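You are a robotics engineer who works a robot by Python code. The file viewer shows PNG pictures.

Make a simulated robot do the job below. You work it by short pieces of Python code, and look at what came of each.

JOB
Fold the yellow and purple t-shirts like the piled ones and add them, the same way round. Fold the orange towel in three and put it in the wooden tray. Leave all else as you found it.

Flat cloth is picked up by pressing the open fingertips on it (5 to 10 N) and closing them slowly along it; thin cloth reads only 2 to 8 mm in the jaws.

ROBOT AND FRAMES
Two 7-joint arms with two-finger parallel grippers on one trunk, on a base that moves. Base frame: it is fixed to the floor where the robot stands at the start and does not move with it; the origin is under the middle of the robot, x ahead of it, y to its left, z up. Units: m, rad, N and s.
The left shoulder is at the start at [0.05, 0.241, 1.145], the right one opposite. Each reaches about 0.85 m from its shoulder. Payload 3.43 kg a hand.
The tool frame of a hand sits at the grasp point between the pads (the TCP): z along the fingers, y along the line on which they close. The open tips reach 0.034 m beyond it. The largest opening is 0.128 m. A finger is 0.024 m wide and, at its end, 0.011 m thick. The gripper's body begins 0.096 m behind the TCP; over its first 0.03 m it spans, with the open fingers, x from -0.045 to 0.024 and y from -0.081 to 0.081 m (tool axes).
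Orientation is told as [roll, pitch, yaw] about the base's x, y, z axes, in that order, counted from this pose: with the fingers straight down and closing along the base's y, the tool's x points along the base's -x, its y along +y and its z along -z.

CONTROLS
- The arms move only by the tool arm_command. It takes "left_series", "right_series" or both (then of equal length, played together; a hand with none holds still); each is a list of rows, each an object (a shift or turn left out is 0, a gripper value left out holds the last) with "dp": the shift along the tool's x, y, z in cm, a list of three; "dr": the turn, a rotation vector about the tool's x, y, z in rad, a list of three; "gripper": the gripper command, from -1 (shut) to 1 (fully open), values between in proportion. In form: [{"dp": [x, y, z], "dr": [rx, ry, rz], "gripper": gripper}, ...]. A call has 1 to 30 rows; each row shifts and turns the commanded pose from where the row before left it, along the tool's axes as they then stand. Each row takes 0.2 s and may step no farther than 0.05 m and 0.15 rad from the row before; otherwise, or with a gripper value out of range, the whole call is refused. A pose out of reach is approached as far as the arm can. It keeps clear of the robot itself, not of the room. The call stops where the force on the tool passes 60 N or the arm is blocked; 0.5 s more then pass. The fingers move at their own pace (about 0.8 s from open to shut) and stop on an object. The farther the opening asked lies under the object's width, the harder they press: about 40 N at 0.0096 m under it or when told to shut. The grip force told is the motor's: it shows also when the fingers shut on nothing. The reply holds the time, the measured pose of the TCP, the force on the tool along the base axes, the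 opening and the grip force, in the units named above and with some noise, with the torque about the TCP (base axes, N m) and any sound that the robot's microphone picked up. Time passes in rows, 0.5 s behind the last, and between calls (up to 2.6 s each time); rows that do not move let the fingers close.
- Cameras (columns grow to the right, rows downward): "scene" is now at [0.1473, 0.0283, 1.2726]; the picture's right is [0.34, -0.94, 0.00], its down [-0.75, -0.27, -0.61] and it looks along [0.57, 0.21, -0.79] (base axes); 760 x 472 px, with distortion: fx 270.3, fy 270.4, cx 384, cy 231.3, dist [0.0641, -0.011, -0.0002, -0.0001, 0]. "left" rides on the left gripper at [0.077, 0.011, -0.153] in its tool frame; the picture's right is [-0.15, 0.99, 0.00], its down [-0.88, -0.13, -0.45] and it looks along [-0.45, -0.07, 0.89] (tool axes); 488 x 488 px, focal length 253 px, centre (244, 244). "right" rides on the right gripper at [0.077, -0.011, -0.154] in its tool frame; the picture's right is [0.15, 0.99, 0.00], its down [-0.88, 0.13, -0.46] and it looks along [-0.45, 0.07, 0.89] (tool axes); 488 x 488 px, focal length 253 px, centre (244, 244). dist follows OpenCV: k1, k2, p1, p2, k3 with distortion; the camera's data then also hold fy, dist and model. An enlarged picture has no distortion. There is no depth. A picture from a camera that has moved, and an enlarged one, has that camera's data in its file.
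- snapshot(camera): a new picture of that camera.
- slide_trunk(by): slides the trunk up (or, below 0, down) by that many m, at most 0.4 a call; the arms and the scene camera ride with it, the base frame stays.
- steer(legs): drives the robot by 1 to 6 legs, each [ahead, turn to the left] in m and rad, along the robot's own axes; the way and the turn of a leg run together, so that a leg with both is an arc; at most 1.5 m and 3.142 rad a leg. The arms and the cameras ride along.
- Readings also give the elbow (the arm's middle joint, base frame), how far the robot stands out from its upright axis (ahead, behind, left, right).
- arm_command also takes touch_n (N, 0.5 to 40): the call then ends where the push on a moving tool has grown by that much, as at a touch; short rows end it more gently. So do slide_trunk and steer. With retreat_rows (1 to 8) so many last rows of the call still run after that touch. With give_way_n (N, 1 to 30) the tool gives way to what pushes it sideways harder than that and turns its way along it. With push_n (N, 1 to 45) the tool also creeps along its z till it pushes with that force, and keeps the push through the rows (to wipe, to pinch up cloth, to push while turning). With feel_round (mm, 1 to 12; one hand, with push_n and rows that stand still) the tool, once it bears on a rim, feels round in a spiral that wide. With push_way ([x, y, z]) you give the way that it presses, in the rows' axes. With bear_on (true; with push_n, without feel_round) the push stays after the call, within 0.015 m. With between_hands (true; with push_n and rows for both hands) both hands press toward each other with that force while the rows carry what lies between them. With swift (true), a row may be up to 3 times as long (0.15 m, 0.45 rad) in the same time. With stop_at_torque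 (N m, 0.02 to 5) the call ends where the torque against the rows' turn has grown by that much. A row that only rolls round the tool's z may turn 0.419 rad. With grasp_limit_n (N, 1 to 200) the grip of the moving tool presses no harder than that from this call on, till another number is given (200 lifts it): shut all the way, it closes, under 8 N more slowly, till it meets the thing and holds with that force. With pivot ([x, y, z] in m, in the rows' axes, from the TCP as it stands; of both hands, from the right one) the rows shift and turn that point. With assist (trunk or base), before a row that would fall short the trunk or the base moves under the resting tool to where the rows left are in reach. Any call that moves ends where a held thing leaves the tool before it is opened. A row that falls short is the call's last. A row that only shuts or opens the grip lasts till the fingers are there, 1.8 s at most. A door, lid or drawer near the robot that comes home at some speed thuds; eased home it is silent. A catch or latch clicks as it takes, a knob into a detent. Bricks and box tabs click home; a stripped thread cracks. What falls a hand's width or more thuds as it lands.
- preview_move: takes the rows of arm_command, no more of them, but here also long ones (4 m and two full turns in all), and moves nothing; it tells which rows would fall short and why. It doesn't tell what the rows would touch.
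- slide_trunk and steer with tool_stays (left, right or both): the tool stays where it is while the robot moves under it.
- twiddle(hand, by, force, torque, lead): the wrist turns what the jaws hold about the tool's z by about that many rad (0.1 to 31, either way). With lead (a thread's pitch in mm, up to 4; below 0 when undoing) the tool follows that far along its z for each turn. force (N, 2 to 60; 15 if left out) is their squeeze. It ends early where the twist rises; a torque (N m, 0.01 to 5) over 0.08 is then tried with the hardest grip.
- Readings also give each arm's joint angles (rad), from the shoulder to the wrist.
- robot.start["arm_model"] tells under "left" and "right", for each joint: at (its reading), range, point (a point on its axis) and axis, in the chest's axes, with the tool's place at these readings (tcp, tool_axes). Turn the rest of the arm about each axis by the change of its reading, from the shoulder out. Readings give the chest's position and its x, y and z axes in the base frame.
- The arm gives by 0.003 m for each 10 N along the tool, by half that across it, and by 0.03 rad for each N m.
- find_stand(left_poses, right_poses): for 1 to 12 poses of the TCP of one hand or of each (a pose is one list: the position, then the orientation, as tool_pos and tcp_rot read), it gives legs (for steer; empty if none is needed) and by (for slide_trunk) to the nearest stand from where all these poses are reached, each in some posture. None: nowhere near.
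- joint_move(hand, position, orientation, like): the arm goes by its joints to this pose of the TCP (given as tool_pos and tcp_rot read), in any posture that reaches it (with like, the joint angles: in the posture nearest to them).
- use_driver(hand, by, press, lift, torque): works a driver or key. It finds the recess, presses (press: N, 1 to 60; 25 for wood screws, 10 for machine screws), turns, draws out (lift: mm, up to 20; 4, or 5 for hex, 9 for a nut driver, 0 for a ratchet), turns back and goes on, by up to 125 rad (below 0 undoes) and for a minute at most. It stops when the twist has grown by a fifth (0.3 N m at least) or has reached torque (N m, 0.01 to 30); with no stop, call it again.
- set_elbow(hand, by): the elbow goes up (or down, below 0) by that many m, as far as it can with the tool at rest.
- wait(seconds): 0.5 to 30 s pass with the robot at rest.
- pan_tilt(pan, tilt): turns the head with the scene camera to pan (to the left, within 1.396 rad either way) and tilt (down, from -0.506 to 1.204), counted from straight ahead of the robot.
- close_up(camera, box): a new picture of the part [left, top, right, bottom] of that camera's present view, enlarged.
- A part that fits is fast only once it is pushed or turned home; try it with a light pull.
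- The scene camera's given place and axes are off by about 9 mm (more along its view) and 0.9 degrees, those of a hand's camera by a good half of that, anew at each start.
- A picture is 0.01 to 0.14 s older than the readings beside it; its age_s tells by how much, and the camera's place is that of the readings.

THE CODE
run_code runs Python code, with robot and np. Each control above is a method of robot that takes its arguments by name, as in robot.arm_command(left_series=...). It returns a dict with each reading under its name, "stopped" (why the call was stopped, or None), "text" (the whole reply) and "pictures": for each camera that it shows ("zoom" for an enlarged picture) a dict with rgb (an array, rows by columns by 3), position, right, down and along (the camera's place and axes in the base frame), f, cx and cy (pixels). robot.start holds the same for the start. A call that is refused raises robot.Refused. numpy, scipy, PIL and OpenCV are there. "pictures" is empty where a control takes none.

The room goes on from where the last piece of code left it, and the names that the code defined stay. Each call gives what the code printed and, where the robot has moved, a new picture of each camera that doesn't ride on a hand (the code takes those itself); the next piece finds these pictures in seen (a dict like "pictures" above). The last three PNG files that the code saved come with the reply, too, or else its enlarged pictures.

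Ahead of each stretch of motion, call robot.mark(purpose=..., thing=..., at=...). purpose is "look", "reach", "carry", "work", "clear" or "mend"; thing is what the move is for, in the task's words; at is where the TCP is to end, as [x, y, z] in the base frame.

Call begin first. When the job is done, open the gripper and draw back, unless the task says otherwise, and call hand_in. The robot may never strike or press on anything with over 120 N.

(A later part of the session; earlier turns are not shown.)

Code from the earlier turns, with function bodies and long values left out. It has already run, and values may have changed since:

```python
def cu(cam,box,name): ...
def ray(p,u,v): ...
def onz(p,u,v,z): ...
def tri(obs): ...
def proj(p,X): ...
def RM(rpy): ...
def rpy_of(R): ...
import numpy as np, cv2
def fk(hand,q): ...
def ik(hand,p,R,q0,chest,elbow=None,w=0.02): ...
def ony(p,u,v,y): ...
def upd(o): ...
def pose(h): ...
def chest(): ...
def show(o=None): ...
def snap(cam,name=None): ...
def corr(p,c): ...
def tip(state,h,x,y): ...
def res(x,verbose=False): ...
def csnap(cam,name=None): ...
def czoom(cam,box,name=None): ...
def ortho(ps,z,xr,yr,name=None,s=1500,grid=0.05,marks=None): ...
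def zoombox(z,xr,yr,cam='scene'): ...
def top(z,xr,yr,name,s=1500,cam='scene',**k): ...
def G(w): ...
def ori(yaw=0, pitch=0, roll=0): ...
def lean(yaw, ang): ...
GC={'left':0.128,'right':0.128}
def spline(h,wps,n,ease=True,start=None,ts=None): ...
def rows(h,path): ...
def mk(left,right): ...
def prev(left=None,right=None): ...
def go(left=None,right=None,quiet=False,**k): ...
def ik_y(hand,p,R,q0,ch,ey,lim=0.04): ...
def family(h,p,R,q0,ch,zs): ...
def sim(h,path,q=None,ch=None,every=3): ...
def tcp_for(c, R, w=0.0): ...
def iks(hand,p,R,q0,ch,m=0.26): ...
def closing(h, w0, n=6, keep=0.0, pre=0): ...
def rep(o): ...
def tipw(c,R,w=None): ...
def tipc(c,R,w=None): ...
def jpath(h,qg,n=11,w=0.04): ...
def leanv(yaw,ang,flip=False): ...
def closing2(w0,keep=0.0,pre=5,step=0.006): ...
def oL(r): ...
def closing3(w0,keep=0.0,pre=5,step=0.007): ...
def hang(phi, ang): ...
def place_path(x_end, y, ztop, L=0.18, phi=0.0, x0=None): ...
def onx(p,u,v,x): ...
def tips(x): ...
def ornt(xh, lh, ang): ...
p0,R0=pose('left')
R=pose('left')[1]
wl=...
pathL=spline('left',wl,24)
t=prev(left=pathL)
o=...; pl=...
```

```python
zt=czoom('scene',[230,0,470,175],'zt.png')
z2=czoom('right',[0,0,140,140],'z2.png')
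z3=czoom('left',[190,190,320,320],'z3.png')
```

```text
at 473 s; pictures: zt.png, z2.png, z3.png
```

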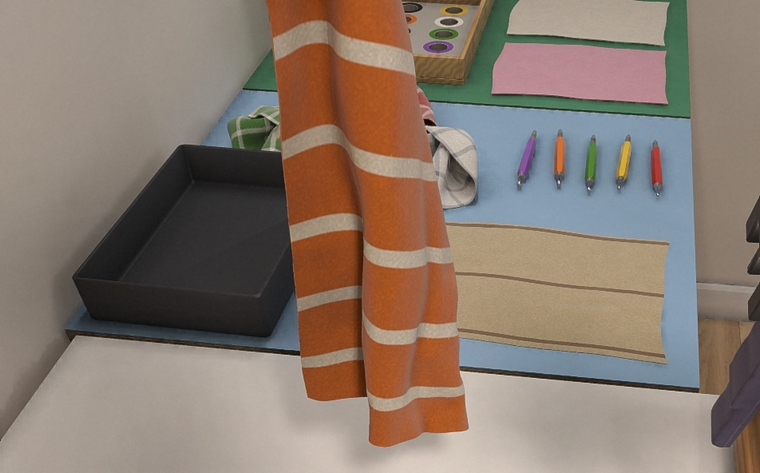

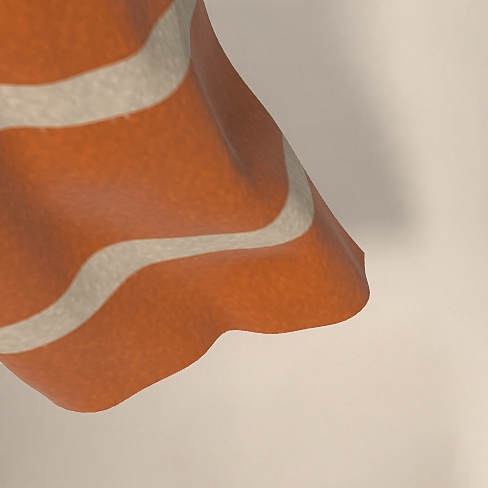

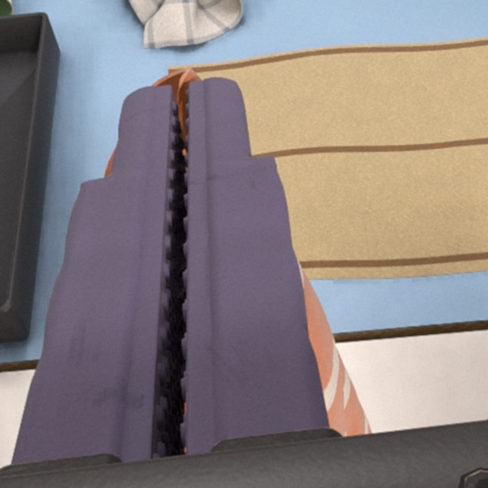

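```python
print('bottom',onx(zt,385,446,0.80),onx(zt,310,398,0.84), tri([(zt,385,446),(z2,90,411)]),tri([(zt,468,430),(z2,369,295)]))
for hd,ln,yy in [(-1.1,1.05,0.03),(-1.3,0.95,0.02),(-1.0,1.1,0.05)]:
    pathL=spline('left',[tipc([0.80,yy,1.24],ornt(hd,hd,ln),0.0)],16)
    pathR=spline('right',[tipc([0.76,-0.14,1.02],ornt(1.2,1.2,1.15),0.06)],16)
    print(hd,prev(left=pathL,right=pathR)[:200]); sim('left',pathL,every=8)
sim('right',pathR,every=8)
```

```text
bottom [0.8   0.106 0.869] [0.84  0.176 0.875] (array([0.775, 0.099, 0.895]), [np.float64(0.002042945535478899), np.float64(0.002042945535478887)]) (array([0.844, 0.047, 0.855]), [np.float64(0.0015139093179695922), np.float64(0.0015139093179694617)])
left_series 16 max step 0.45 0.09
right_series 16 max step 0.37 0.101
left hand would fall short: row 12, 13, 14, 15 (row 12: joint 7 at its end (1 is at the shoulder); short by 0.004 m and 0.087 rad; another posture of the arm reaches the last pose; with assist the robot looks for a place from which the rows are in reach)
-1.1 left hand would fall short: row 12, 13, 14, 15 (row 12: joint 7 at its end (1 is at the shoulder); short by 0.004 m and 0.087 rad; another posture of the arm reaches the last pose; with assist the rob
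left 0 [0.811 0.106 1.253] [ 1.82  0.59 -1.29  1.8   0.87 -1.46 -2.05] 0.0 0.0 elb [0.491 0.361 1.248]
left 8 [0.797 0.078 1.255] [ 1.7   0.75 -1.12  1.71  1.4  -1.08 -2.79] 0.0 0.0 elb [0.466 0.4   1.215]
left 10 [0.794 0.07  1.256] [ 1.69  0.75 -1.1   1.65  1.57 -1.05 -3.  ] 0.002 0.029 elb [0.467 0.399 1.213]
left 11 [0.792 0.067 1.256] [ 1.67  0.74 -1.07  1.66  1.57 -1.06 -3.  ] 0.008 0.089 elb [0.47  0.397 1.208]
left 12 [0.79  0.063 1.256] [ 1.65  0.73 -1.04  1.67  1.57 -1.08 -3.  ] 0.012 0.143 elb [0.472 0.395 1.204]
left 13 [0.789 0.061 1.257] [ 1.63  0.72 -1.02  1.67  1.57 -1.09 -3.  ] 0.017 0.191 elb [0.475 0.393 1.2  ]
left 14 [0.788 0.058 1.257] [ 1.62  0.7  -0.99  1.68  1.57 -1.11 -3.  ] 0.02 0.232 elb [0.477 0.39  1.197]
left 15 [0.787 0.056 1.257] [ 1.6   0.69 -0.97  1.68  1.57 -1.12 -3.  ] 0.023 0.263 elb [0.479 0.388 1.194]
max elbow y 0.4
left_series 16 max step 0.5 0.106
right_series 16 max step 0.37 0.101
left hand would fall short: row 10, 11, 12, 13, 14, 15 (row 10: joint 7 at its end (1 is at the shoulder); short by 0.005 m and 0.105 rad; another posture of the arm reaches the last pose; with assist the robot looks for a place from which the rows are in reach)
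-1.3 left hand would fall short: row 10, 11, 12, 13, 14, 15 (row 10: joint 7 at its end (1 is at the shoulder); short by 0.005 m and 0.105 rad; another posture of the arm reaches the last pose; with assist
left 0 [0.811 0.105 1.253] [ 1.82  0.6  -1.28  1.8   0.88 -1.46 -2.06] 0.0 0.0 elb [0.49  0.361 1.248]
left 8 [0.801 0.072 1.257] [ 1.75  0.71 -1.14  1.59  1.56 -1.1  -3.  ] 0.0 0.001 elb [0.472 0.391 1.226]
left 9 [0.799 0.068 1.257] [ 1.73  0.7  -1.13  1.6   1.57 -1.11 -3.  ] 0.007 0.08 elb [0.475 0.389 1.224]
left 10 [0.798 0.063 1.258] [ 1.71  0.69 -1.09  1.61  1.57 -1.13 -3.  ] 0.014 0.156 elb [0.478 0.386 1.219]
left 11 [0.797 0.059 1.258] [ 1.69  0.67 -1.05  1.62  1.57 -1.15 -3.  ] 0.02 0.227 elb [0.482 0.382 1.214]
left 12 [0.795 0.055 1.259] [ 1.67  0.65 -1.02  1.62  1.57 -1.18 -3.  ] 0.026 0.291 elb [0.486 0.378 1.21 ]
left 13 [0.794 0.052 1.259] [ 1.64  0.63 -0.98  1.62  1.57 -1.21 -3.  ] 0.031 0.348 elb [0.49  0.373 1.205]
left 14 [0.793 0.049 1.26 ] [ 1.63  0.62 -0.94  1.62  1.57 -1.24 -3.  ] 0.036 0.395 elb [0.494 0.369 1.201]
left 15 [0.793 0.047 1.26 ] [ 1.61  0.6  -0.91  1.62  1.57 -1.26 -3.  ] 0.04 0.431 elb [0.497 0.365 1.198]
max elbow y 0.391
left_series 16 max step 0.34 0.082
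right_series 16 max step 0.37 0.101
left hand would fall short: row 13, 14 (row 13: joint 7 at its end (1 is at the shoulder); short by 0.003 m and 0.07 rad; another posture of the arm reaches the last pose; with assist the robot looks for a place from which the rows are in reach)
-1.0 left hand would fall short: row 13, 14 (row 13: joint 7 at its end (1 is at the shoulder); short by 0.003 m and 0.07 rad; another posture of the arm reaches the last pose; with assist the robot looks 
left 0 [0.811 0.107 1.253] [ 1.82  0.6  -1.29  1.8   0.87 -1.46 -2.04] 0.0 0.0 elb [0.49  0.361 1.247]
left 8 [0.796 0.089 1.254] [ 1.7   0.79 -1.13  1.77  1.33 -1.06 -2.7 ] 0.0 0.0 elb [0.458 0.409 1.213]
left 11 [0.789 0.082 1.255] [ 1.66  0.8  -1.08  1.69  1.57 -1.01 -3.  ] 0.003 0.034 elb [0.457 0.411 1.204]
left 12 [0.788 0.08  1.255] [ 1.64  0.79 -1.05  1.7   1.57 -1.02 -3.  ] 0.007 0.085 elb [0.459 0.41  1.2  ]
left 13 [0.786 0.078 1.255] [ 1.62  0.79 -1.02  1.71  1.57 -1.03 -3.  ] 0.011 0.13 elb [0.461 0.408 1.196]
left 14 [0.785 0.077 1.255] [ 1.6   0.78 -1.    1.72  1.57 -1.05 -3.  ] 0.014 0.167 elb [0.462 0.407 1.193]
left 15 [0.784 0.075 1.255] [ 1.59  0.77 -0.98  1.72  1.57 -1.06 -3.  ] 0.017 0.196 elb [0.464 0.406 1.19 ]
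max elbow y 0.411
right 0 [ 0.708 -0.154  1.022] [ 1.97  0.69 -1.83  1.97 -1.66  1.25  1.24] 0.0 0.0 elb [ 0.515 -0.461  1.268]
right 8 [ 0.731 -0.162  1.029] [ 1.82  1.06 -1.83  2.07 -1.72  0.66  0.49] 0.0 0.0 elb [ 0.45  -0.545  1.211]
right 15 [ 0.749 -0.169  1.034] [ 1.36  1.13 -1.45  1.8  -0.84  0.59 -0.95] 0.0 0.0 elb [ 0.435 -0.555  1.146]
max elbow y -0.461
at 474 s; pictures: scene
```

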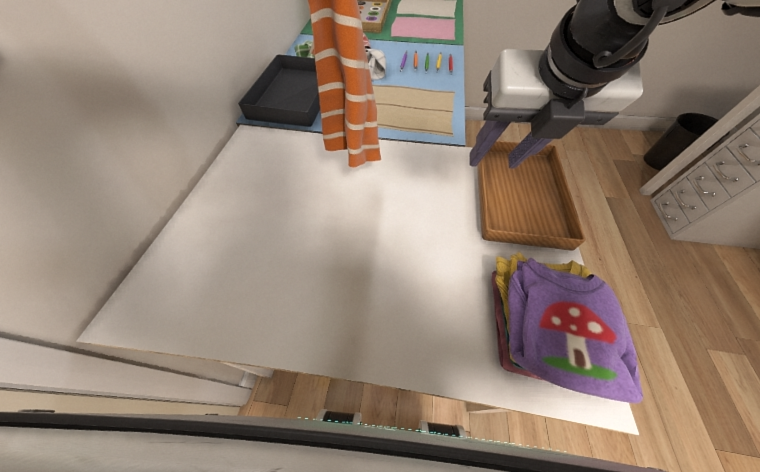

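```python
pathL=spline('left',[tipc([0.775,0.04,1.24],ornt(-0.62,-0.62,1.05),0.0)],18)
pathR=spline('right',[tipc([0.79,-0.13,1.02],ornt(1.45,1.45,1.15),0.06)],18)
t=prev(left=pathL,right=pathR); sim('left',pathL,every=9); sim('right',pathR,every=9)
if 'every row' in t:
    robot.mark(purpose='reach',thing='orange towel, second corner',at=pathR[-1][0].tolist())
    o=go(left=pathL,right=pathR)
    o=robot.wait(seconds=1.5); upd(o)
    pr=csnap('right','r.png'); 
    zt=czoom('scene',[260,0,500,185],'zt.png')
```

```text
left_series 18 max step 0.55 0.046
right_series 18 max step 0.57 0.104
every row is in reach
left 0 [0.81  0.106 1.253] [ 1.83  0.58 -1.29  1.8   0.86 -1.48 -2.03] 0.0 0.0 elb [0.492 0.358 1.249]
left 9 [0.777 0.079 1.255] [ 1.78  0.72 -1.18  1.88  1.11 -1.27 -2.32] 0.0 0.0 elb [0.47  0.391 1.234]
left 17 [0.751 0.057 1.257] [ 1.73  0.77 -1.1   1.86  1.39 -1.15 -2.64] 0.0 0.0 elb [0.461 0.404 1.222]
max elbow y 0.404
right 0 [ 0.709 -0.153  1.022] [ 1.97  0.68 -1.83  1.97 -1.65  1.25  1.23] 0.0 0.0 elb [ 0.516 -0.46   1.268]
right 9 [ 0.752 -0.157  1.029] [ 1.71  1.02 -1.71  1.9  -1.41  0.69  0.07] 0.0 0.0 elb [ 0.464 -0.536  1.198]
right 17 [ 0.786 -0.161  1.034] [ 1.3   0.88 -1.29  1.37 -0.71  1.01 -1.24] 0.0 0.0 elb [ 0.49  -0.507  1.124]
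max elbow y -0.46
["left joints allow a turn about the tool's z of: [0.349, -6.109]", "right joints allow a turn about the tool's z of: [4.887, -1.92]"]
t 477.6 stopped: None
left [0.7519, 0.0578, 1.2573] [0.012, 1.051, 2.531] F [1.5, 0.6, -0.2] w 0.0025 gf 11.2 elb [0.461, 0.404, 1.221] q [1.728, 0.768, -1.094, 1.857, 1.391, -1.15, -2.646]
right [0.7856, -0.1613, 1.0332] [0.003, 1.155, -1.688] F [-0.3, -0.1, -1.3] w 0.06 gf 0.0 elb [0.489, -0.508, 1.123] q [1.3, 0.881, -1.295, 1.37, -0.7, 1.004, -1.25]
base [0.2095, -0.0534, 0.056] chest [0.2068, -0.0555, 1.1749] out [0.62, 0.28, 0.51, 0.53]
at 480 s; pictures: scene, r.png, zt.png
```

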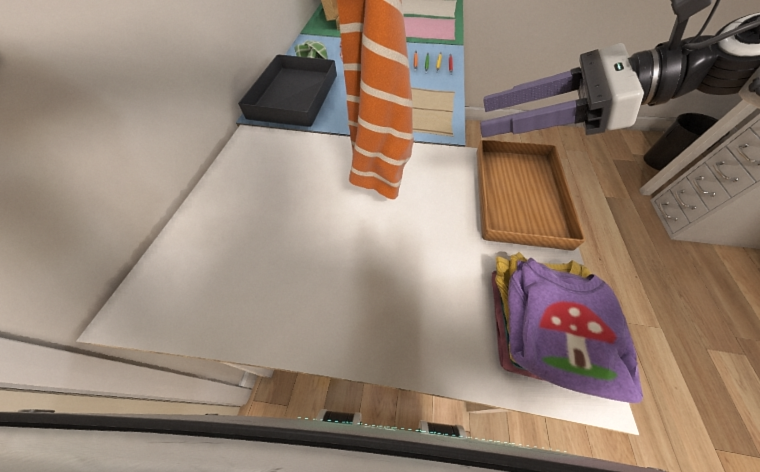

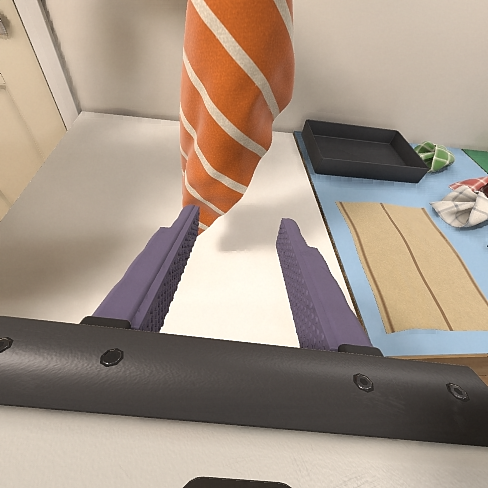

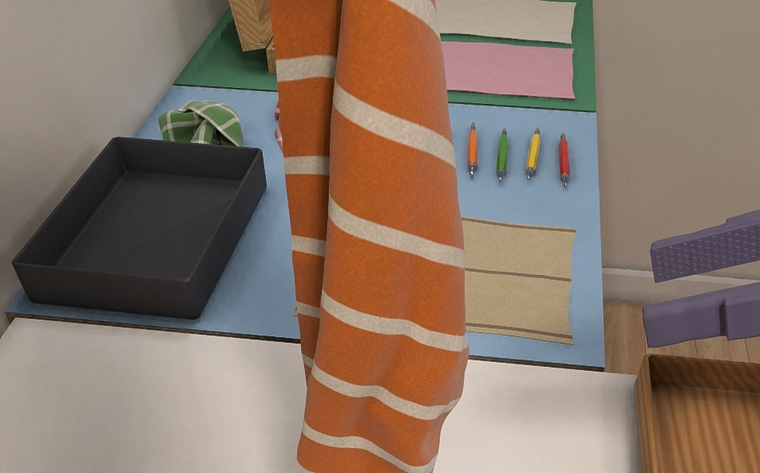

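```python
z2=czoom('right',[130,0,370,240],'z2.png')
z3=czoom('right',[230,30,330,170],'z3.png')
pl=csnap('left','l.png')
```

```text
at 480 s; pictures: z2.png, z3.png, l.png
```

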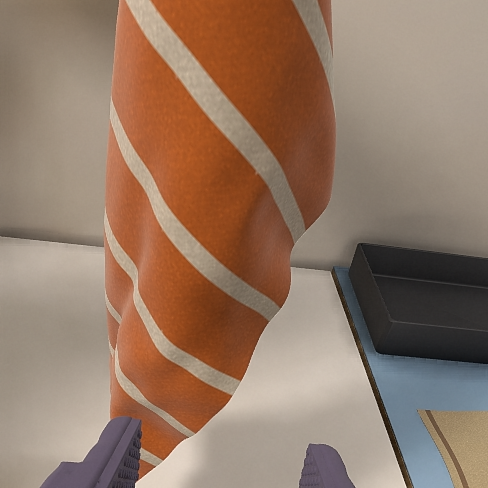

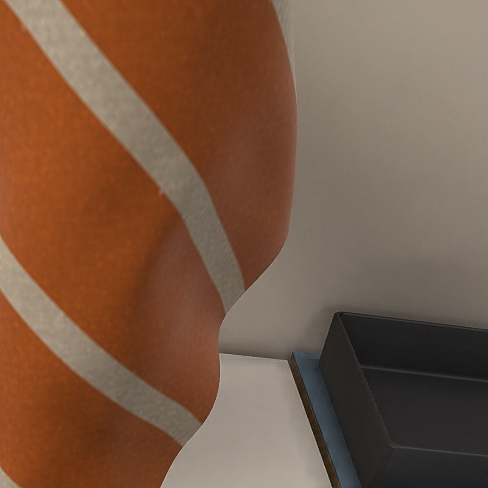

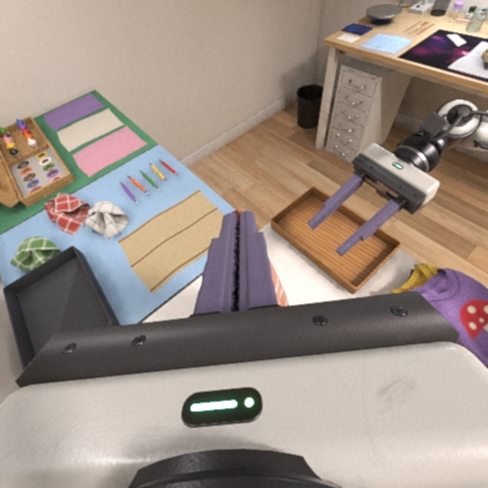

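```python
wl=[tipc([0.79,0.05,1.23],ornt(0.3,0.0,0.85),0.0),tipc([0.80,0.055,1.215],ornt(1.1,0.25,0.68),0.0),tipc([0.80,0.06,1.21],ornt(1.75,0.4,0.62),0.0)]
pathL=spline('left',wl,26)
t=prev(left=pathL); sim('left',pathL,every=6)
if 'every row' in t:
    robot.mark(purpose='work',thing='orange towel, turn the second corner to the front',at=wl[-1][0].tolist())
    o=go(left=pathL)
    o=robot.wait(seconds=1.5); upd(o)
    pr=csnap('right','r.png'); 
    zt=czoom('scene',[260,0,500,205],'zt.png')
```

```text
left_series 26 max step 0.31 0.108
every row is in reach
left 0 [0.753 0.057 1.257] [ 1.74  0.76 -1.1   1.87  1.36 -1.17 -2.57] 0.0 0.0 elb [0.464 0.401 1.224]
left 6 [0.759 0.052 1.255] [ 1.86  0.58 -1.2   1.82  1.17 -1.46 -2.02] 0.0 0.0 elb [0.49  0.357 1.259]
left 12 [0.77  0.05  1.249] [ 1.93  0.34 -1.25  1.58  1.14 -1.75 -1.49] 0.0 0.0 elb [0.514 0.291 1.286]
left 18 [0.78 0.05 1.24] [ 1.97  0.22 -1.31  1.35  1.21 -1.83 -0.96] 0.0 0.0 elb [0.519 0.255 1.3  ]
left 24 [0.782 0.052 1.238] [ 2.03  0.18 -1.41  1.24  1.3  -1.82 -0.53] 0.0 0.0 elb [0.514 0.24  1.316]
left 25 [0.782 0.052 1.238] [ 2.04  0.18 -1.42  1.23  1.32 -1.82 -0.49] 0.0 0.0 elb [0.513 0.239 1.318]
max elbow y 0.401
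["left joints allow a turn about the tool's z of: [2.443, -3.491]"]
t 485.2 stopped: None
left [0.7817, 0.0518, 1.2368] [0.611, 0.131, -1.351] F [1.5, -0.8, -0.5] w 0.0025 gf 11.1 elb [0.515, 0.239, 1.315] q [2.032, 0.175, -1.405, 1.237, 1.295, -1.833, -0.485]
right [0.7861, -0.1611, 1.0334] [0.003, 1.155, -1.69] F [0.1, 0.2, -2.9] w 0.06 gf 0.0 elb [0.49, -0.508, 1.126] q [1.314, 0.883, -1.318, 1.368, -0.684, 0.998, -1.257]
base [0.2095, -0.0534, 0.056] chest [0.2068, -0.0555, 1.1752] out [0.62, 0.28, 0.34, 0.53]
at 487 s; pictures: scene, r.png, zt.png
```

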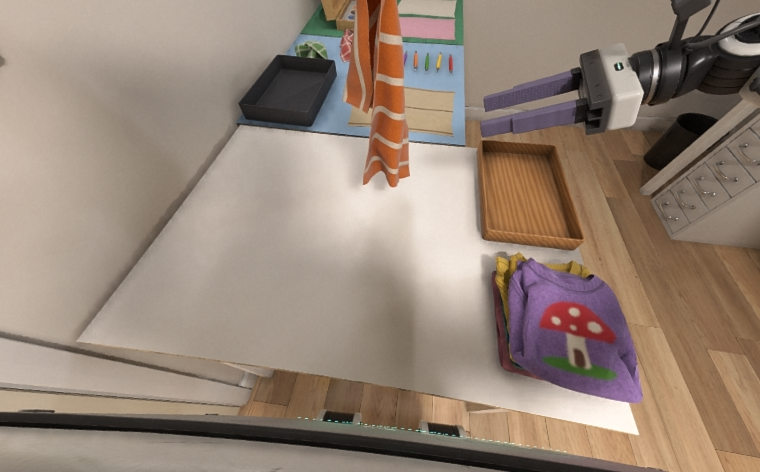

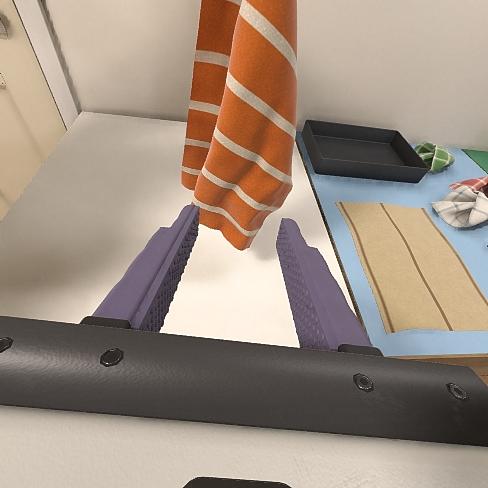

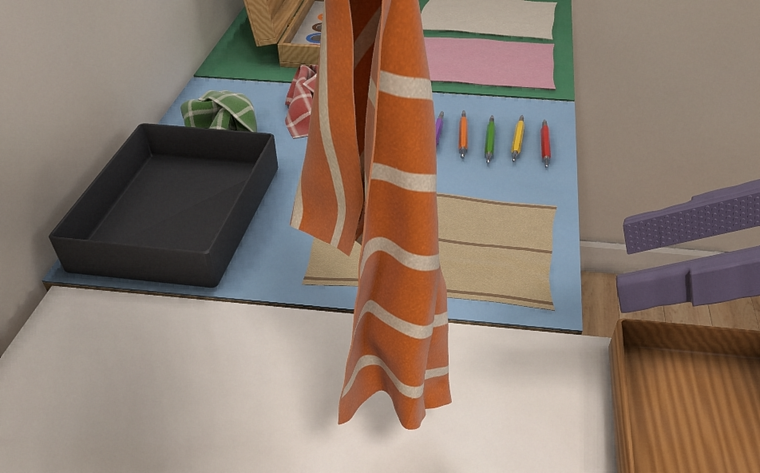

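```python
z2=czoom('right',[160,110,310,260],'z2.png')
zt=czoom('scene',[335,105,445,195],'zt.png')
```

```text
at 487 s; pictures: z2.png, zt.png
```

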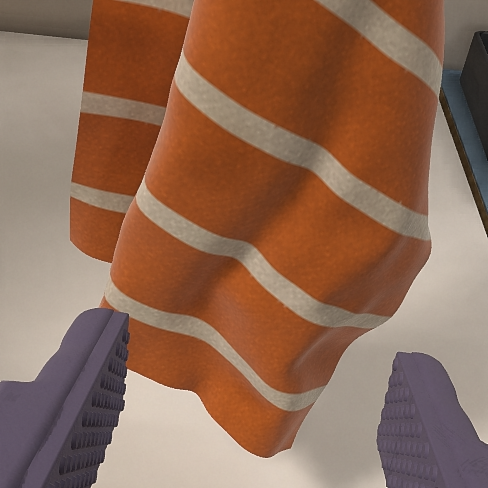

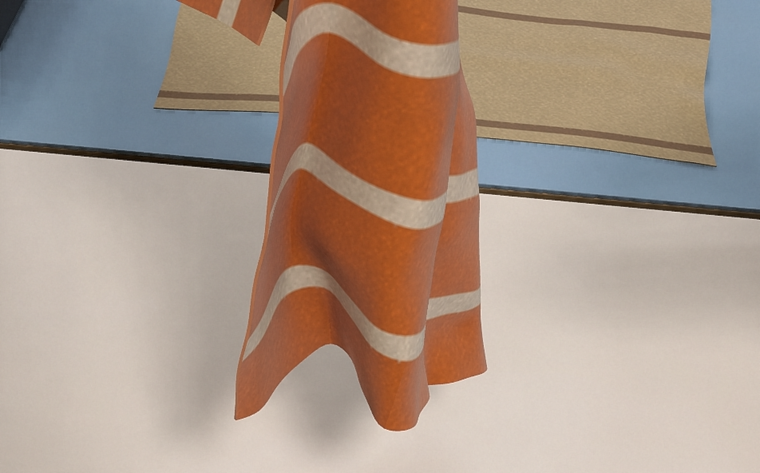

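```python
print('B?',tri([(zt,236,418),(z2,71,240)]),'stripe',tri([(zt,245,355),(z2,71,189)]), 'stripe2',tri([(zt,272,215),(z2,81,102)]))
print('fold?',tri([(zt,400,430),(z2,71,240)]),'stripe',tri([(zt,398,350),(z2,71,189)]))
print('fold as near tube',tri([(zt,400,430),(z2,105,350)]),'stripe',tri([(zt,398,350),(z2,107,293)]), tri([(zt,415,215),(z2,142,192)]))
print('right tube',tri([(zt,486,372),(z2,265,457)]),tri([(zt,480,297),(z2,290,402)]))
for xx in (0.74,0.76,0.78,0.8):
    q=onx(zt,236,418,xx); print(q,proj(z2,q))
```

```text
B? (array([0.723, 0.067, 0.898]), [np.float64(0.0014012306444759828), np.float64(0.0014012306444757658)]) stripe (array([0.725, 0.062, 0.93 ]), [np.float64(0.0021308719182344883), np.float64(0.002130871918234776)]) stripe2 (array([0.734, 0.051, 0.981]), [np.float64(0.00036430030538670206), np.float64(0.00036430030538674266)])
fold? (array([0.72 , 0.013, 0.924]), [np.float64(0.01726571941676011), np.float64(0.017265719416759986)]) stripe (array([0.724, 0.013, 0.953]), [np.float64(0.01309079361864312), np.float64(0.01309079361864299)])
fold as near tube (array([0.742, 0.008, 0.882]), [np.float64(0.0024984148189952423), np.float64(0.0024984148189953646)]) stripe (array([0.745, 0.009, 0.918]), [np.float64(0.00036487245008392757), np.float64(0.0003648724500838079)]) (array([0.758, 0.007, 0.97 ]), [np.float64(0.0019727883056651478), np.float64(0.001972788305665153)])
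right tube (array([ 0.819, -0.02 ,  0.842]), [np.float64(0.003095687371712409), np.float64(0.0030956873717123833)]) (array([ 0.827, -0.014,  0.877]), [np.float64(0.003008062857250959), np.float64(0.003008062857250847)])
[0.74  0.071 0.878] [[105.853 271.114]]
[0.76  0.076 0.857] [[145.341 298.37 ]]
[0.78  0.081 0.836] [[180.959 322.955]]
[0.8   0.086 0.814] [[213.251 345.244]]
at 487 s; pictures: none, as the robot has not moved
```

```python
for uv in [(260,408),(285,370),(331,345),(365,400)]: print(onz(zt,*uv,0.896))
print(onz(z2,110,262,0.896))
RB=ornt(0.12,0.12,1.1)
pre=tipc([0.685,0.058,0.935],RB,0.04)
wr=[tipc([0.70,-0.10,0.99],ornt(0.95,0.95,1.12),0.05),tipc([0.655,0.0,0.96],ornt(0.4,0.4,1.1),0.04),pre]
pathR=spline('right',wr,22)
fin=spline('right',[tipc([0.745,0.063,0.908],RB,0.04)],5,start=pre[:2])
t=prev(right=pathR+fin); sim('right',pathR+fin,every=5)
```

```text
[0.73  0.058 0.896]
[0.751 0.053 0.896]
[0.767 0.037 0.896]
[0.74  0.02  0.896]
[0.743 0.057 0.896]
right_series 27 max step 1.93 0.075
right hand would fall short: row 13, 14, 15, 16, 17, 18, 19, 20, 21, 22, 24, 26 (row 13: joint 4, 5 at its end (1 is at the shoulder); short by 0.008 m and 0.035 rad; another posture of the arm reaches the last pose; with assist the robot looks for a place from which the rows are in reach)
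right 0 [ 0.777 -0.161  1.031] [ 1.31  0.93 -1.33  1.46 -0.7   0.93 -1.22] 0.0 0.0 elb [ 0.48  -0.518  1.127]
right 5 [ 0.716 -0.145  1.016] [ 1.4   1.16 -1.56  1.99 -1.1   0.4  -0.66] 0.0 0.0 elb [ 0.427 -0.561  1.151]
right 10 [ 0.659 -0.1    0.996] [ 0.98  1.03 -1.26  2.42 -2.71  0.79  0.91] 0.0 0.0 elb [ 0.435 -0.54   1.083]
right 12 [ 0.641 -0.067  0.989] [ 0.46  0.59 -0.8   2.47 -2.86  1.26  0.62] 0.003 0.032 elb [ 0.411 -0.446  0.944]
right 13 [ 0.634 -0.05   0.985] [ 1.91  0.43 -2.18  2.45 -2.86  1.25  1.99] 0.005 0.063 elb [ 0.553 -0.391  1.261]
right 15 [ 0.627 -0.017  0.977] [ 2.19 -0.12 -2.38  2.37 -2.72  1.33  2.61] 0.0 0.0 elb [ 0.525 -0.229  1.342]
right 20 [0.649 0.046 0.954] [ 2.04 -0.35 -2.23  1.97 -2.34  1.43  2.52] 0.0 0.0 elb [ 0.524 -0.158  1.293]
right 25 [0.706 0.059 0.928] [ 1.93 -0.35 -2.32  1.75 -2.39  1.32  2.45] 0.0 0.0 elb [ 0.536 -0.157  1.264]
right 26 [0.715 0.059 0.923] [ 1.91 -0.34 -2.34  1.72 -2.4   1.3   2.43] 0.0 0.0 elb [ 0.539 -0.159  1.258]
max elbow y -0.15
at 487 s; pictures: scene
```

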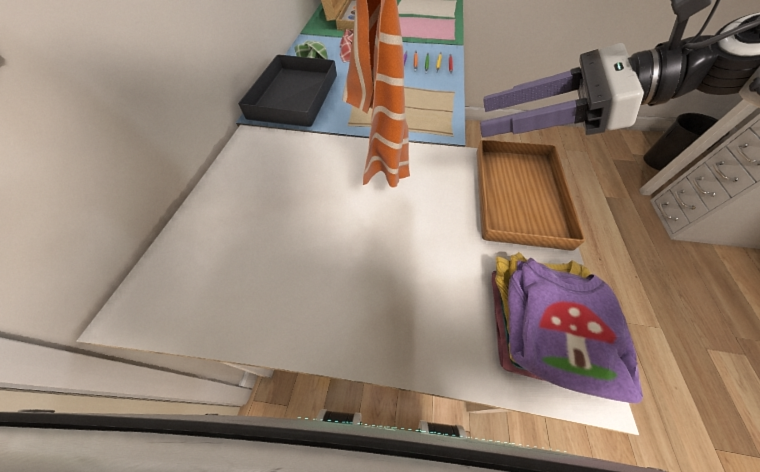

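```python
pathL=spline('left',[tipc([0.835,0.10,1.20],ornt(2.68,0.25,0.68),0.0)],18)
RB=ornt(0.6,0.6,1.0)
pathR=spline('right',[tipc([0.735,-0.09,0.985],ornt(1.0,1.0,1.05),0.05),tipc([0.715,-0.025,0.945],RB,0.045)],18)
t=prev(left=pathL,right=pathR); sim('left',pathL,every=9); sim('right',pathR,every=6)
if 'every row' in t:
    robot.mark(purpose='reach',thing='orange towel, second corner',at=pathR[-1][0].tolist())
    o=go(left=pathL,right=pathR)
    o=robot.wait(seconds=1.5); upd(o)
    pr=csnap('right','r.png'); 
    zt=czoom('scene',[280,20,500,205],'zt.png')
```

```text
left_series 18 max step 0.38 0.067
right_series 18 max step 1.18 0.06
every row is in reach
left 0 [0.783 0.053 1.236] [ 2.04  0.18 -1.42  1.24  1.31 -1.82 -0.45] 0.0 0.0 elb [0.514 0.24  1.317]
left 9 [0.8   0.076 1.231] [ 2.01  0.27 -1.43  1.29  1.29 -1.73  0.02] 0.0 0.0 elb [0.512 0.267 1.308]
left 17 [0.814 0.095 1.226] [ 1.97  0.33 -1.4   1.33  1.23 -1.69  0.41] 0.0 0.0 elb [0.512 0.286 1.295]
max elbow y 0.286
right 0 [ 0.781 -0.159  1.032] [ 1.31  0.91 -1.33  1.43 -0.7   0.94 -1.22] 0.0 0.0 elb [ 0.484 -0.514  1.128]
right 6 [ 0.736 -0.133  1.013] [ 1.46  1.07 -1.6   1.92 -1.16  0.45 -0.57] 0.0 0.0 elb [ 0.451 -0.546  1.157]
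right 12 [ 0.702 -0.083  0.984] [ 1.23  0.92 -1.44  2.22 -2.53  0.76  0.86] 0.0 0.0 elb [ 0.477 -0.516  1.109]
right 17 [ 0.691 -0.041  0.963] [ 1.12  0.65 -1.42  2.23 -2.81  1.16  1.13] 0.0 0.0 elb [ 0.514 -0.453  1.065]
max elbow y -0.453
["left joints allow a turn about the tool's z of: [3.316, -2.793]", "right joints allow a turn about the tool's z of: [2.443, -4.887]"]
t 490.9 stopped: None
left [0.8137, 0.0947, 1.2265] [0.487, -0.496, -0.59] F [0.7, -0.2, -0.1] w 0.0025 gf 11.6 elb [0.517, 0.285, 1.284] q [1.923, 0.325, -1.323, 1.333, 1.175, -1.731, 0.389]
right [0.6914, -0.0418, 0.9631] [0.005, 0.998, -2.538] F [0.6, -0.7, 1.3] w 0.044 gf 0.0 elb [0.528, -0.454, 1.106] q [1.3, 0.663, -1.611, 2.231, -2.806, 1.11, 1.286]
base [0.2095, -0.0534, 0.056] chest [0.2068, -0.0555, 1.1756] out [0.65, 0.28, 0.39, 0.48]
at 493 s; pictures: scene, r.png, zt.png
```

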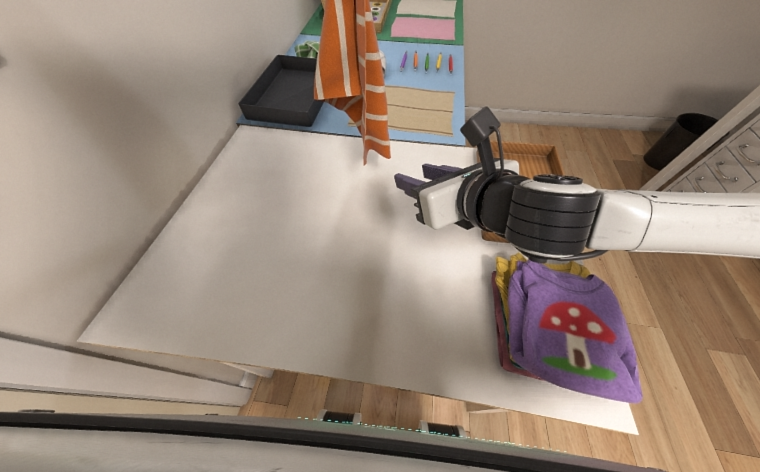

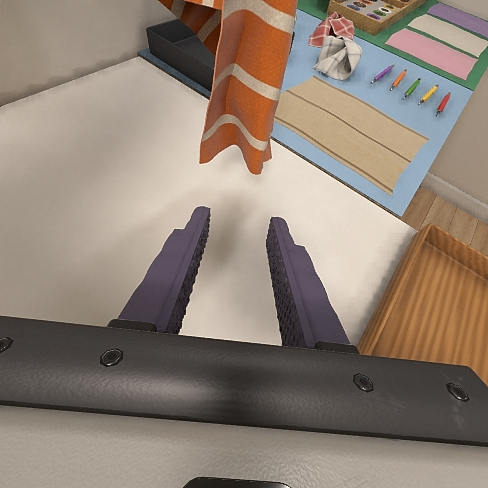

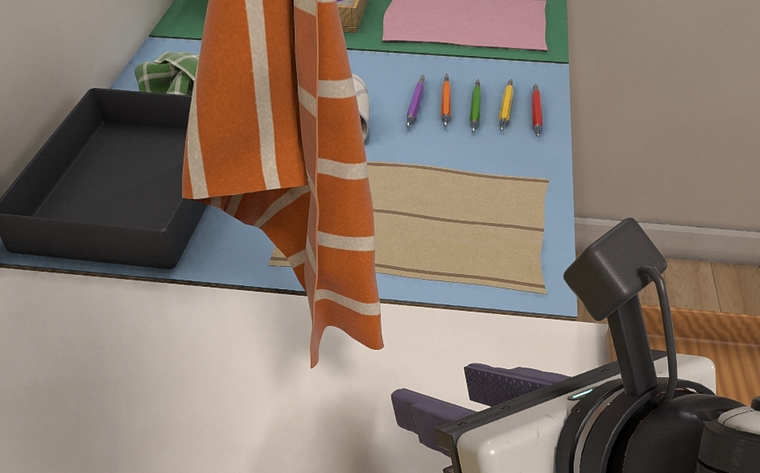

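```python
z2=czoom('right',[170,60,300,190],'z2.png')
zt2=czoom('scene',[345,105,415,175],'zt.png')
print('B',tri([(zt,312,368),(pr,200,163)]))
```

```text
B (array([0.775, 0.074, 0.901]), [np.float64(0.0011318557515743958), np.float64(0.0011318557515745246)])
at 493 s; pictures: z2.png, zt.png
```

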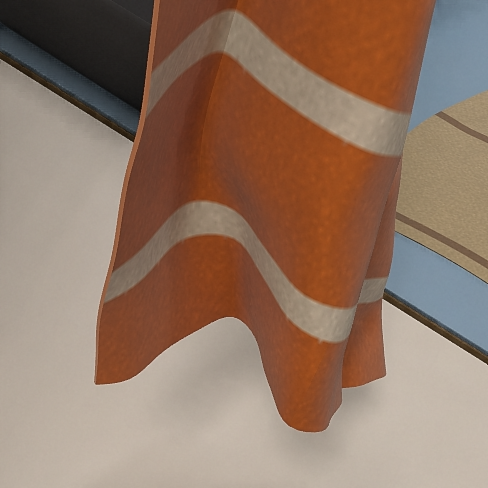

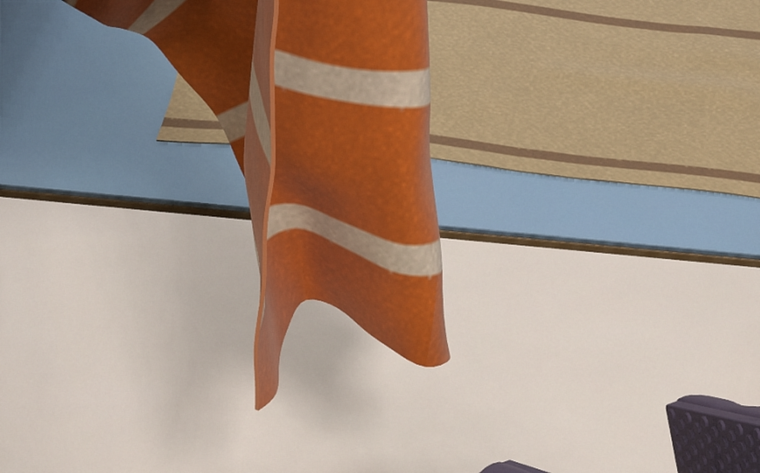

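```python
print(tri([(zt2,257,409),(z2,96,384)]),tri([(zt2,310,299),(z2,230,317)]),tri([(zt2,262,300),(z2,103,295)]))
RB=ornt(0.42,0.42,0.95)
wr=[tipc([0.735,0.035,0.945],ornt(0.5,0.5,0.97),0.042),tipc([0.765,0.067,0.932],RB,0.04),tipc([0.797,0.078,0.913],RB,0.04)]
pathR=spline('right',wr,14)
t=prev(right=pathR); sim('right',pathR,every=5)
if 'every row' in t:
    robot.mark(purpose='reach',thing='orange towel, second corner',at=pathR[-1][0].tolist())
    o=go(right=pathR)
    z2=czoom('right',[150,110,330,290],'z2.png')
    zt2=czoom('scene',[325,105,425,195],'zt.png')
```

```text
(array([0.771, 0.077, 0.902]), [np.float64(0.0006366571071132068), np.float64(0.0006366571071135278)]) (array([0.823, 0.07 , 0.902]), [np.float64(0.0006071171530965496), np.float64(0.0006071171530964994)]) (array([0.772, 0.072, 0.939]), [np.float64(0.0024084964437342438), np.float64(0.002408496443734032)])
right_series 14 max step 1.43 0.024
every row is in reach
right 0 [ 0.692 -0.035  0.963] [ 1.3   0.63 -1.61  2.22 -2.8   1.13  1.3 ] 0.0 0.0 elb [ 0.532 -0.445  1.105]
right 5 [0.709 0.018 0.964] [ 1.36  0.39 -1.63  2.04 -2.76  1.26  1.39] 0.0 0.0 elb [ 0.564 -0.375  1.112]
right 10 [0.75  0.061 0.946] [ 1.41  0.19 -1.7   1.75 -2.71  1.22  1.47] 0.0 0.0 elb [ 0.576 -0.315  1.124]
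right 13 [0.772 0.067 0.933] [ 1.43  0.16 -1.75  1.65 -2.7   1.12  1.48] 0.0 0.0 elb [ 0.578 -0.306  1.129]
max elbow y -0.306
["right joints allow a turn about the tool's z of: [1.745, -3.142]"]
t 496.3 stopped: None
left [0.8138, 0.0949, 1.2263] [0.48, -0.501, -0.588] F [0.0, 0.2, -0.7] w 0.0025 gf 11.0 elb [0.517, 0.286, 1.283] q [1.922, 0.328, -1.319, 1.335, 1.176, -1.728, 0.391]
right [0.7719, 0.0669, 0.932] [-0.002, 0.943, -2.721] F [-0.7, -0.2, -0.4] w 0.041 gf 0.1 elb [0.568, -0.31, 1.086] q [1.279, 0.175, -1.576, 1.646, -2.761, 1.187, 1.318]
base [0.2095, -0.0534, 0.056] chest [0.2069, -0.0555, 1.1752] out [0.65, 0.28, 0.39, 0.32]
at 496 s; pictures: scene, z2.png, zt.png
```

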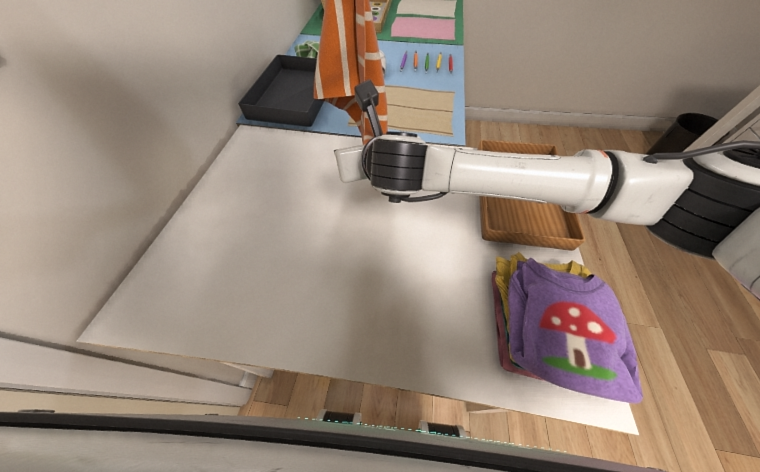

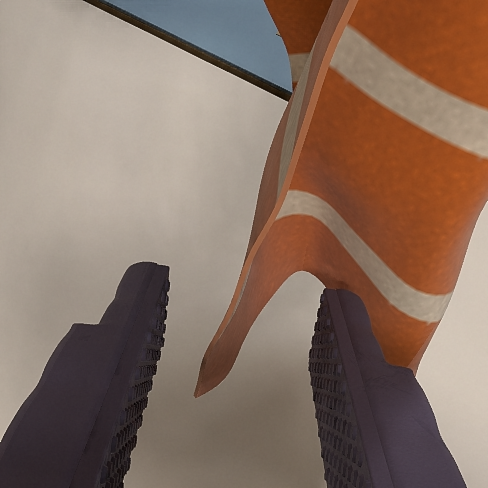

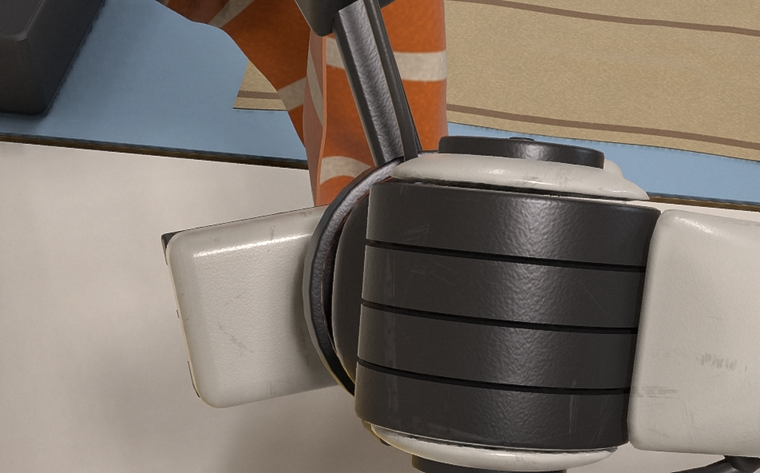

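```python
o=robot.arm_command(right_series=[{'gripper':G(0.02)},{'gripper':-1.0},{'gripper':-1.0}]); GC['right']=0.0
upd(o); show()
z2=czoom('right',[150,110,330,290],'z2.png')
```

```text
left [0.8137, 0.095, 1.2264] [0.48, -0.501, -0.588] F [-0.1, 0.1, -0.8] w 0.0025 gf 11.1 elb [0.517, 0.286, 1.283] q [1.922, 0.328, -1.319, 1.335, 1.176, -1.728, 0.391]
right [0.7715, 0.0672, 0.9321] [-0.002, 0.943, -2.721] F [-0.5, 0.1, -0.9] w 0.002 gf 39.3 elb [0.568, -0.31, 1.086] q [1.279, 0.175, -1.576, 1.648, -2.761, 1.185, 1.318]
base [0.2095, -0.0534, 0.056] chest [0.2068, -0.0555, 1.1752] out [0.65, 0.28, 0.39, 0.32]
at 498 s; pictures: scene, z2.png
```

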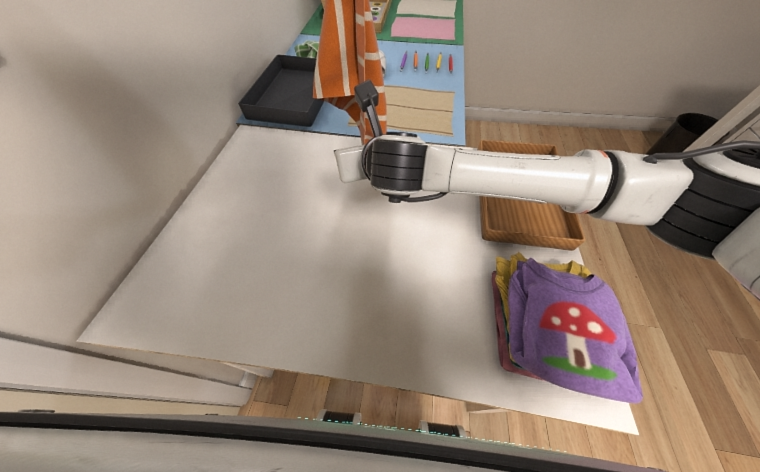

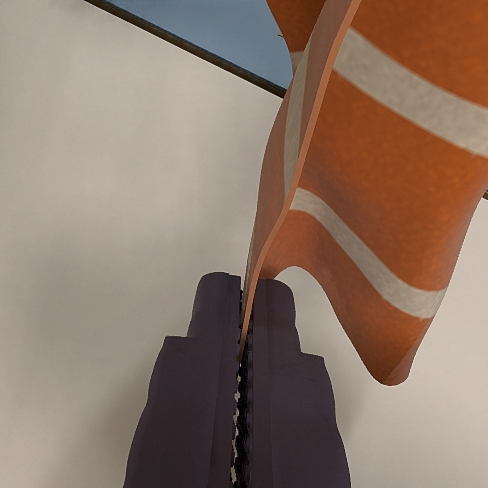

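```python
wl=[tipc([0.835,0.145,1.16],ornt(2.15,0.3,0.66),0.0),tipc([0.84,0.175,1.075],ornt(1.6,0.3,0.62),0.0)]
wr=[tipc([0.81,-0.03,0.965],ornt(0.95,0.5,0.78),0.0),tipc([0.84,-0.108,1.075],ornt(1.5,0.3,0.62),0.0)]
pathL=spline('left',wl,22); pathR=spline('right',wr,22)
print([round(float(np.linalg.norm(tips(a)-tips(b))),3) for a,b in zip(pathL,pathR)])
t=prev(left=pathL,right=pathR); sim('left',pathL,every=11); sim('right',pathR,every=7)
if 'every row' in t:
    robot.mark(purpose='work',thing='orange towel, spread it',at=wr[-1][0].tolist())
    o=go(left=pathL,right=pathR)
    pr=csnap('right','r.png'); pl=csnap('left','l.png')
    zt=csnap('scene')
```

```text
[0.289, 0.286, 0.283, 0.28, 0.277, 0.274, 0.271, 0.269, 0.267, 0.265, 0.263, 0.262, 0.261, 0.261, 0.262, 0.264, 0.266, 0.269, 0.272, 0.276, 0.28, 0.283]
left_series 22 max step 0.93 0.062
right_series 22 max step 1.41 0.066
every row is in reach
left 0 [0.814 0.098 1.225] [ 1.92  0.33 -1.32  1.34  1.18 -1.73  0.36] 0.0 0.0 elb [0.517 0.288 1.283]
left 11 [0.815 0.143 1.18 ] [ 1.88  0.47 -1.41  1.45  1.2  -1.66 -0.21] 0.0 0.0 elb [0.506 0.326 1.266]
left 21 [0.821 0.169 1.103] [ 1.79  0.57 -1.51  1.53  1.17 -1.53 -0.65] 0.0 0.0 elb [0.499 0.353 1.236]
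max elbow y 0.353
right 0 [0.772 0.06  0.934] [ 1.31  0.2  -1.6   1.67 -2.73  1.17  1.3 ] 0.0 0.0 elb [ 0.57  -0.318  1.096]
right 7 [ 0.783 -0.017  0.971] [ 1.53  0.44 -1.66  1.8  -2.39  1.04  0.86] 0.0 0.0 elb [ 0.565 -0.391  1.161]
right 14 [ 0.803 -0.083  1.038] [ 1.76  0.55 -1.67  1.74 -1.96  1.09  0.16] 0.0 0.0 elb [ 0.549 -0.423  1.225]
right 21 [ 0.821 -0.114  1.103] [ 1.9   0.52 -1.65  1.58 -1.75  1.24 -0.32] 0.0 0.0 elb [ 0.543 -0.415  1.264]
max elbow y -0.318
["left joints allow a turn about the tool's z of: [2.269, -4.014]", "right joints allow a turn about the tool's z of: [3.316, -2.618]"]
t 502.8 stopped: None
left [0.8202, 0.1693, 1.1025] [0.595, 0.159, -1.492] F [1.4, -0.5, -0.2] w 0.0025 gf 11.2 elb [0.5, 0.3519, 1.234] q [1.782, 0.564, -1.494, 1.531, 1.168, -1.546, -0.658]
right [0.8203, -0.1139, 1.1031] [0.586, 0.213, -1.585] F [-0.1, -1.4, -0.6] w 0.002 gf 39.9 elb [0.544, -0.415, 1.26] q [1.883, 0.522, -1.621, 1.585, -1.768, 1.258, -0.314]
base [0.2095, -0.0534, 0.056] chest [0.2069, -0.0555, 1.1752] out [0.66, 0.28, 0.45, 0.44]
at 503 s; pictures: scene, r.png, l.png
```

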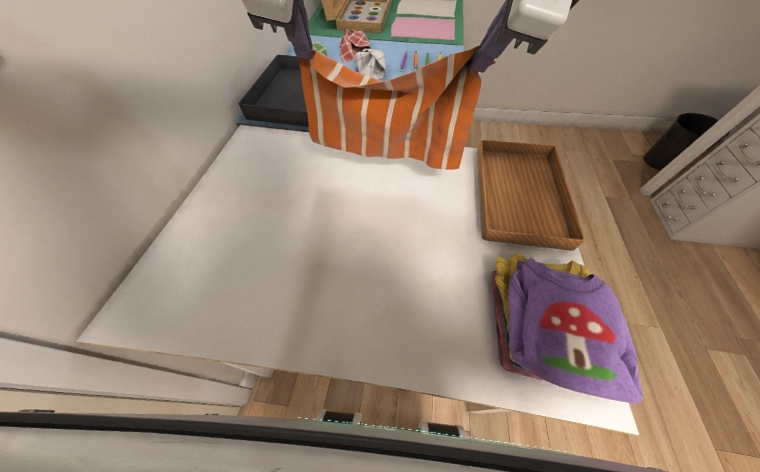

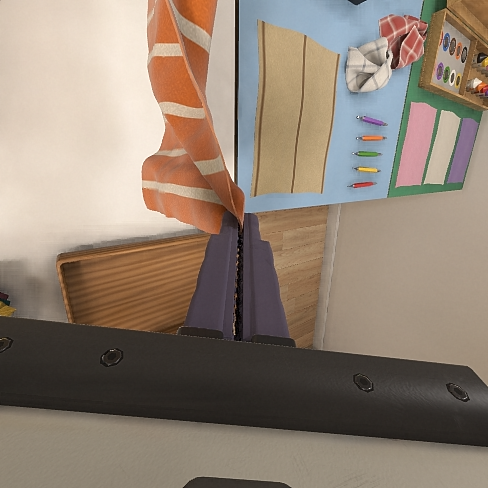

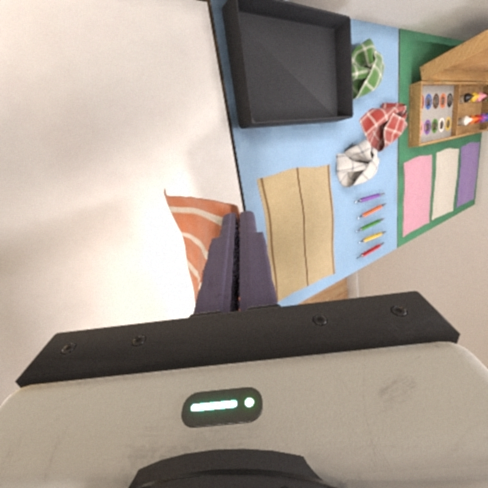

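```python
z=czoom('scene',[280,30,510,180],'z.png')
print('D',tri([(zt,310,141),(pl,165,190)]))
print('C',tri([(zt,460,168),(pr,147,207)]))
for uv in [(310,141),(390,158),(460,168),(380,84),(311,50),(478,47)]: print(uv,onx(zt,*uv,0.845))
```

```text
D (array([0.836, 0.209, 0.895]), [np.float64(0.001907073040158508), np.float64(0.0019070730401582307)])
C (array([ 0.823, -0.123,  0.874]), [np.float64(0.004062371912601651), np.float64(0.004062371912601704)])
(310, 141) [0.845 0.212 0.889]
(390, 158) [0.845 0.028 0.864]
(460, 168) [ 0.845 -0.132  0.854]
(380, 84) [0.845 0.049 1.028]
(311, 50) [0.845 0.165 1.073]
(478, 47) [ 0.845 -0.103  1.092]
at 505 s; pictures: z.png
```

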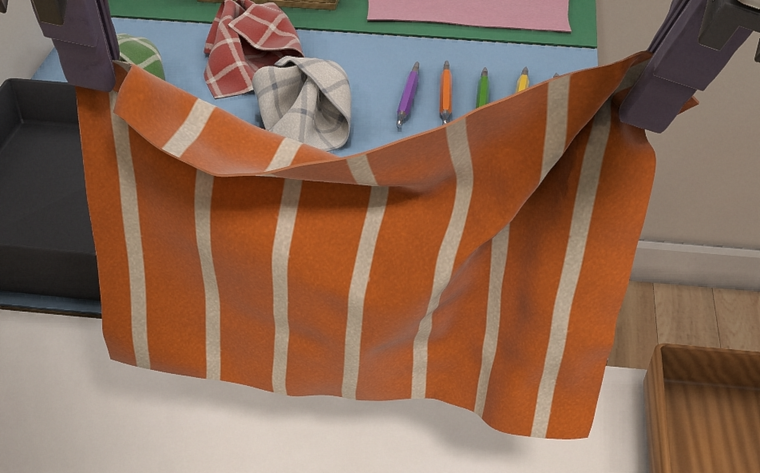

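```python
YL,YR=0.170,-0.133
wl=[tipc([0.885,YL,1.01],ornt(1.6,0.2,0.66),0.0),tipc([0.895,YL,0.962],ornt(1.6,0.2,0.66),0.0),tipc([0.845,YL,0.918],ornt(1.6,0.2,0.58),0.0),tipc([0.765,YL,0.852],ornt(1.6,0.3,0.40),0.0),tipc([0.705,YL,0.812],ornt(1.6,0.8,0.20),0.0),tipc([0.688,YL,0.800],ornt(1.6,1.4,0.15),0.0)]
wr=[tipc([0.885,YR,1.03],ornt(1.5,0.3,0.66),0.0),tipc([0.895,YR,0.982],ornt(1.5,0.3,0.66),0.0),tipc([0.84,YR,0.934],ornt(1.5,0.3,0.66),0.0),tipc([0.752,YR,0.860],ornt(1.5,0.3,0.66),0.0),tipc([0.685,YR,0.814],ornt(1.5,0.3,0.66),0.0),tipc([0.668,YR,0.800],ornt(1.5,0.3,0.66),0.0)]
ts=[0.17,0.3,0.46,0.68,0.88,1.0]
pathL=spline('left',wl,30,ts=ts); pathR=spline('right',wr,30,ts=ts)
print([round(float(np.linalg.norm(tips(a)-tips(b))),3) for a,b in zip(pathL,pathR)])
t=prev(left=pathL,right=pathR); sim('left',pathL,every=10); sim('right',pathR,every=10)
```

```text
[0.287, 0.291, 0.295, 0.299, 0.302, 0.303, 0.304, 0.304, 0.304, 0.304, 0.304, 0.304, 0.304, 0.303, 0.303, 0.303, 0.303, 0.303, 0.303, 0.303, 0.304, 0.304, 0.304, 0.304, 0.304, 0.304, 0.304, 0.304, 0.304, 0.304]
left_series 30 max step 1.94 0.047
right_series 30 max step 2.27 0.008
every row is in reach
left 0 [0.827 0.169 1.095] [ 1.77  0.56 -1.5   1.52  1.15 -1.52 -0.66] 0.0 0.0 elb [0.502 0.351 1.23 ]
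left 10 [0.87  0.166 0.978] [ 1.56  0.53 -1.58  1.4   0.99 -1.24 -0.62] 0.0 0.0 elb [0.512 0.343 1.172]
left 20 [0.734 0.166 0.87 ] [ 1.43  0.66 -1.64  1.71  1.1  -1.38 -0.48] 0.0 0.0 elb [0.487 0.376 1.138]
left 29 [0.687 0.165 0.834] [ 1.39  0.59 -1.65  1.59  1.31 -1.5  -0.57] 0.0 0.0 elb [0.496 0.36  1.124]
max elbow y 0.377
right 0 [ 0.827 -0.118  1.099] [ 1.87  0.53 -1.63  1.57 -1.77  1.24 -0.33] 0.0 0.0 elb [ 0.544 -0.416  1.257]
right 10 [ 0.87  -0.139  0.998] [ 1.69  0.55 -1.71  1.49 -1.95  1.01 -0.35] 0.0 0.0 elb [ 0.552 -0.422  1.204]
right 20 [ 0.709 -0.139  0.87 ] [ 1.45  0.71 -1.85  2.09 -2.52  1.13  0.23] 0.0 0.0 elb [ 0.526 -0.467  1.139]
right 29 [ 0.648 -0.139  0.827] [ 1.34  0.71 -1.95  2.21 -2.75  1.21  0.4 ] 0.0 0.0 elb [ 0.521 -0.466  1.11 ]
max elbow y -0.416
at 505 s; pictures: scene
```

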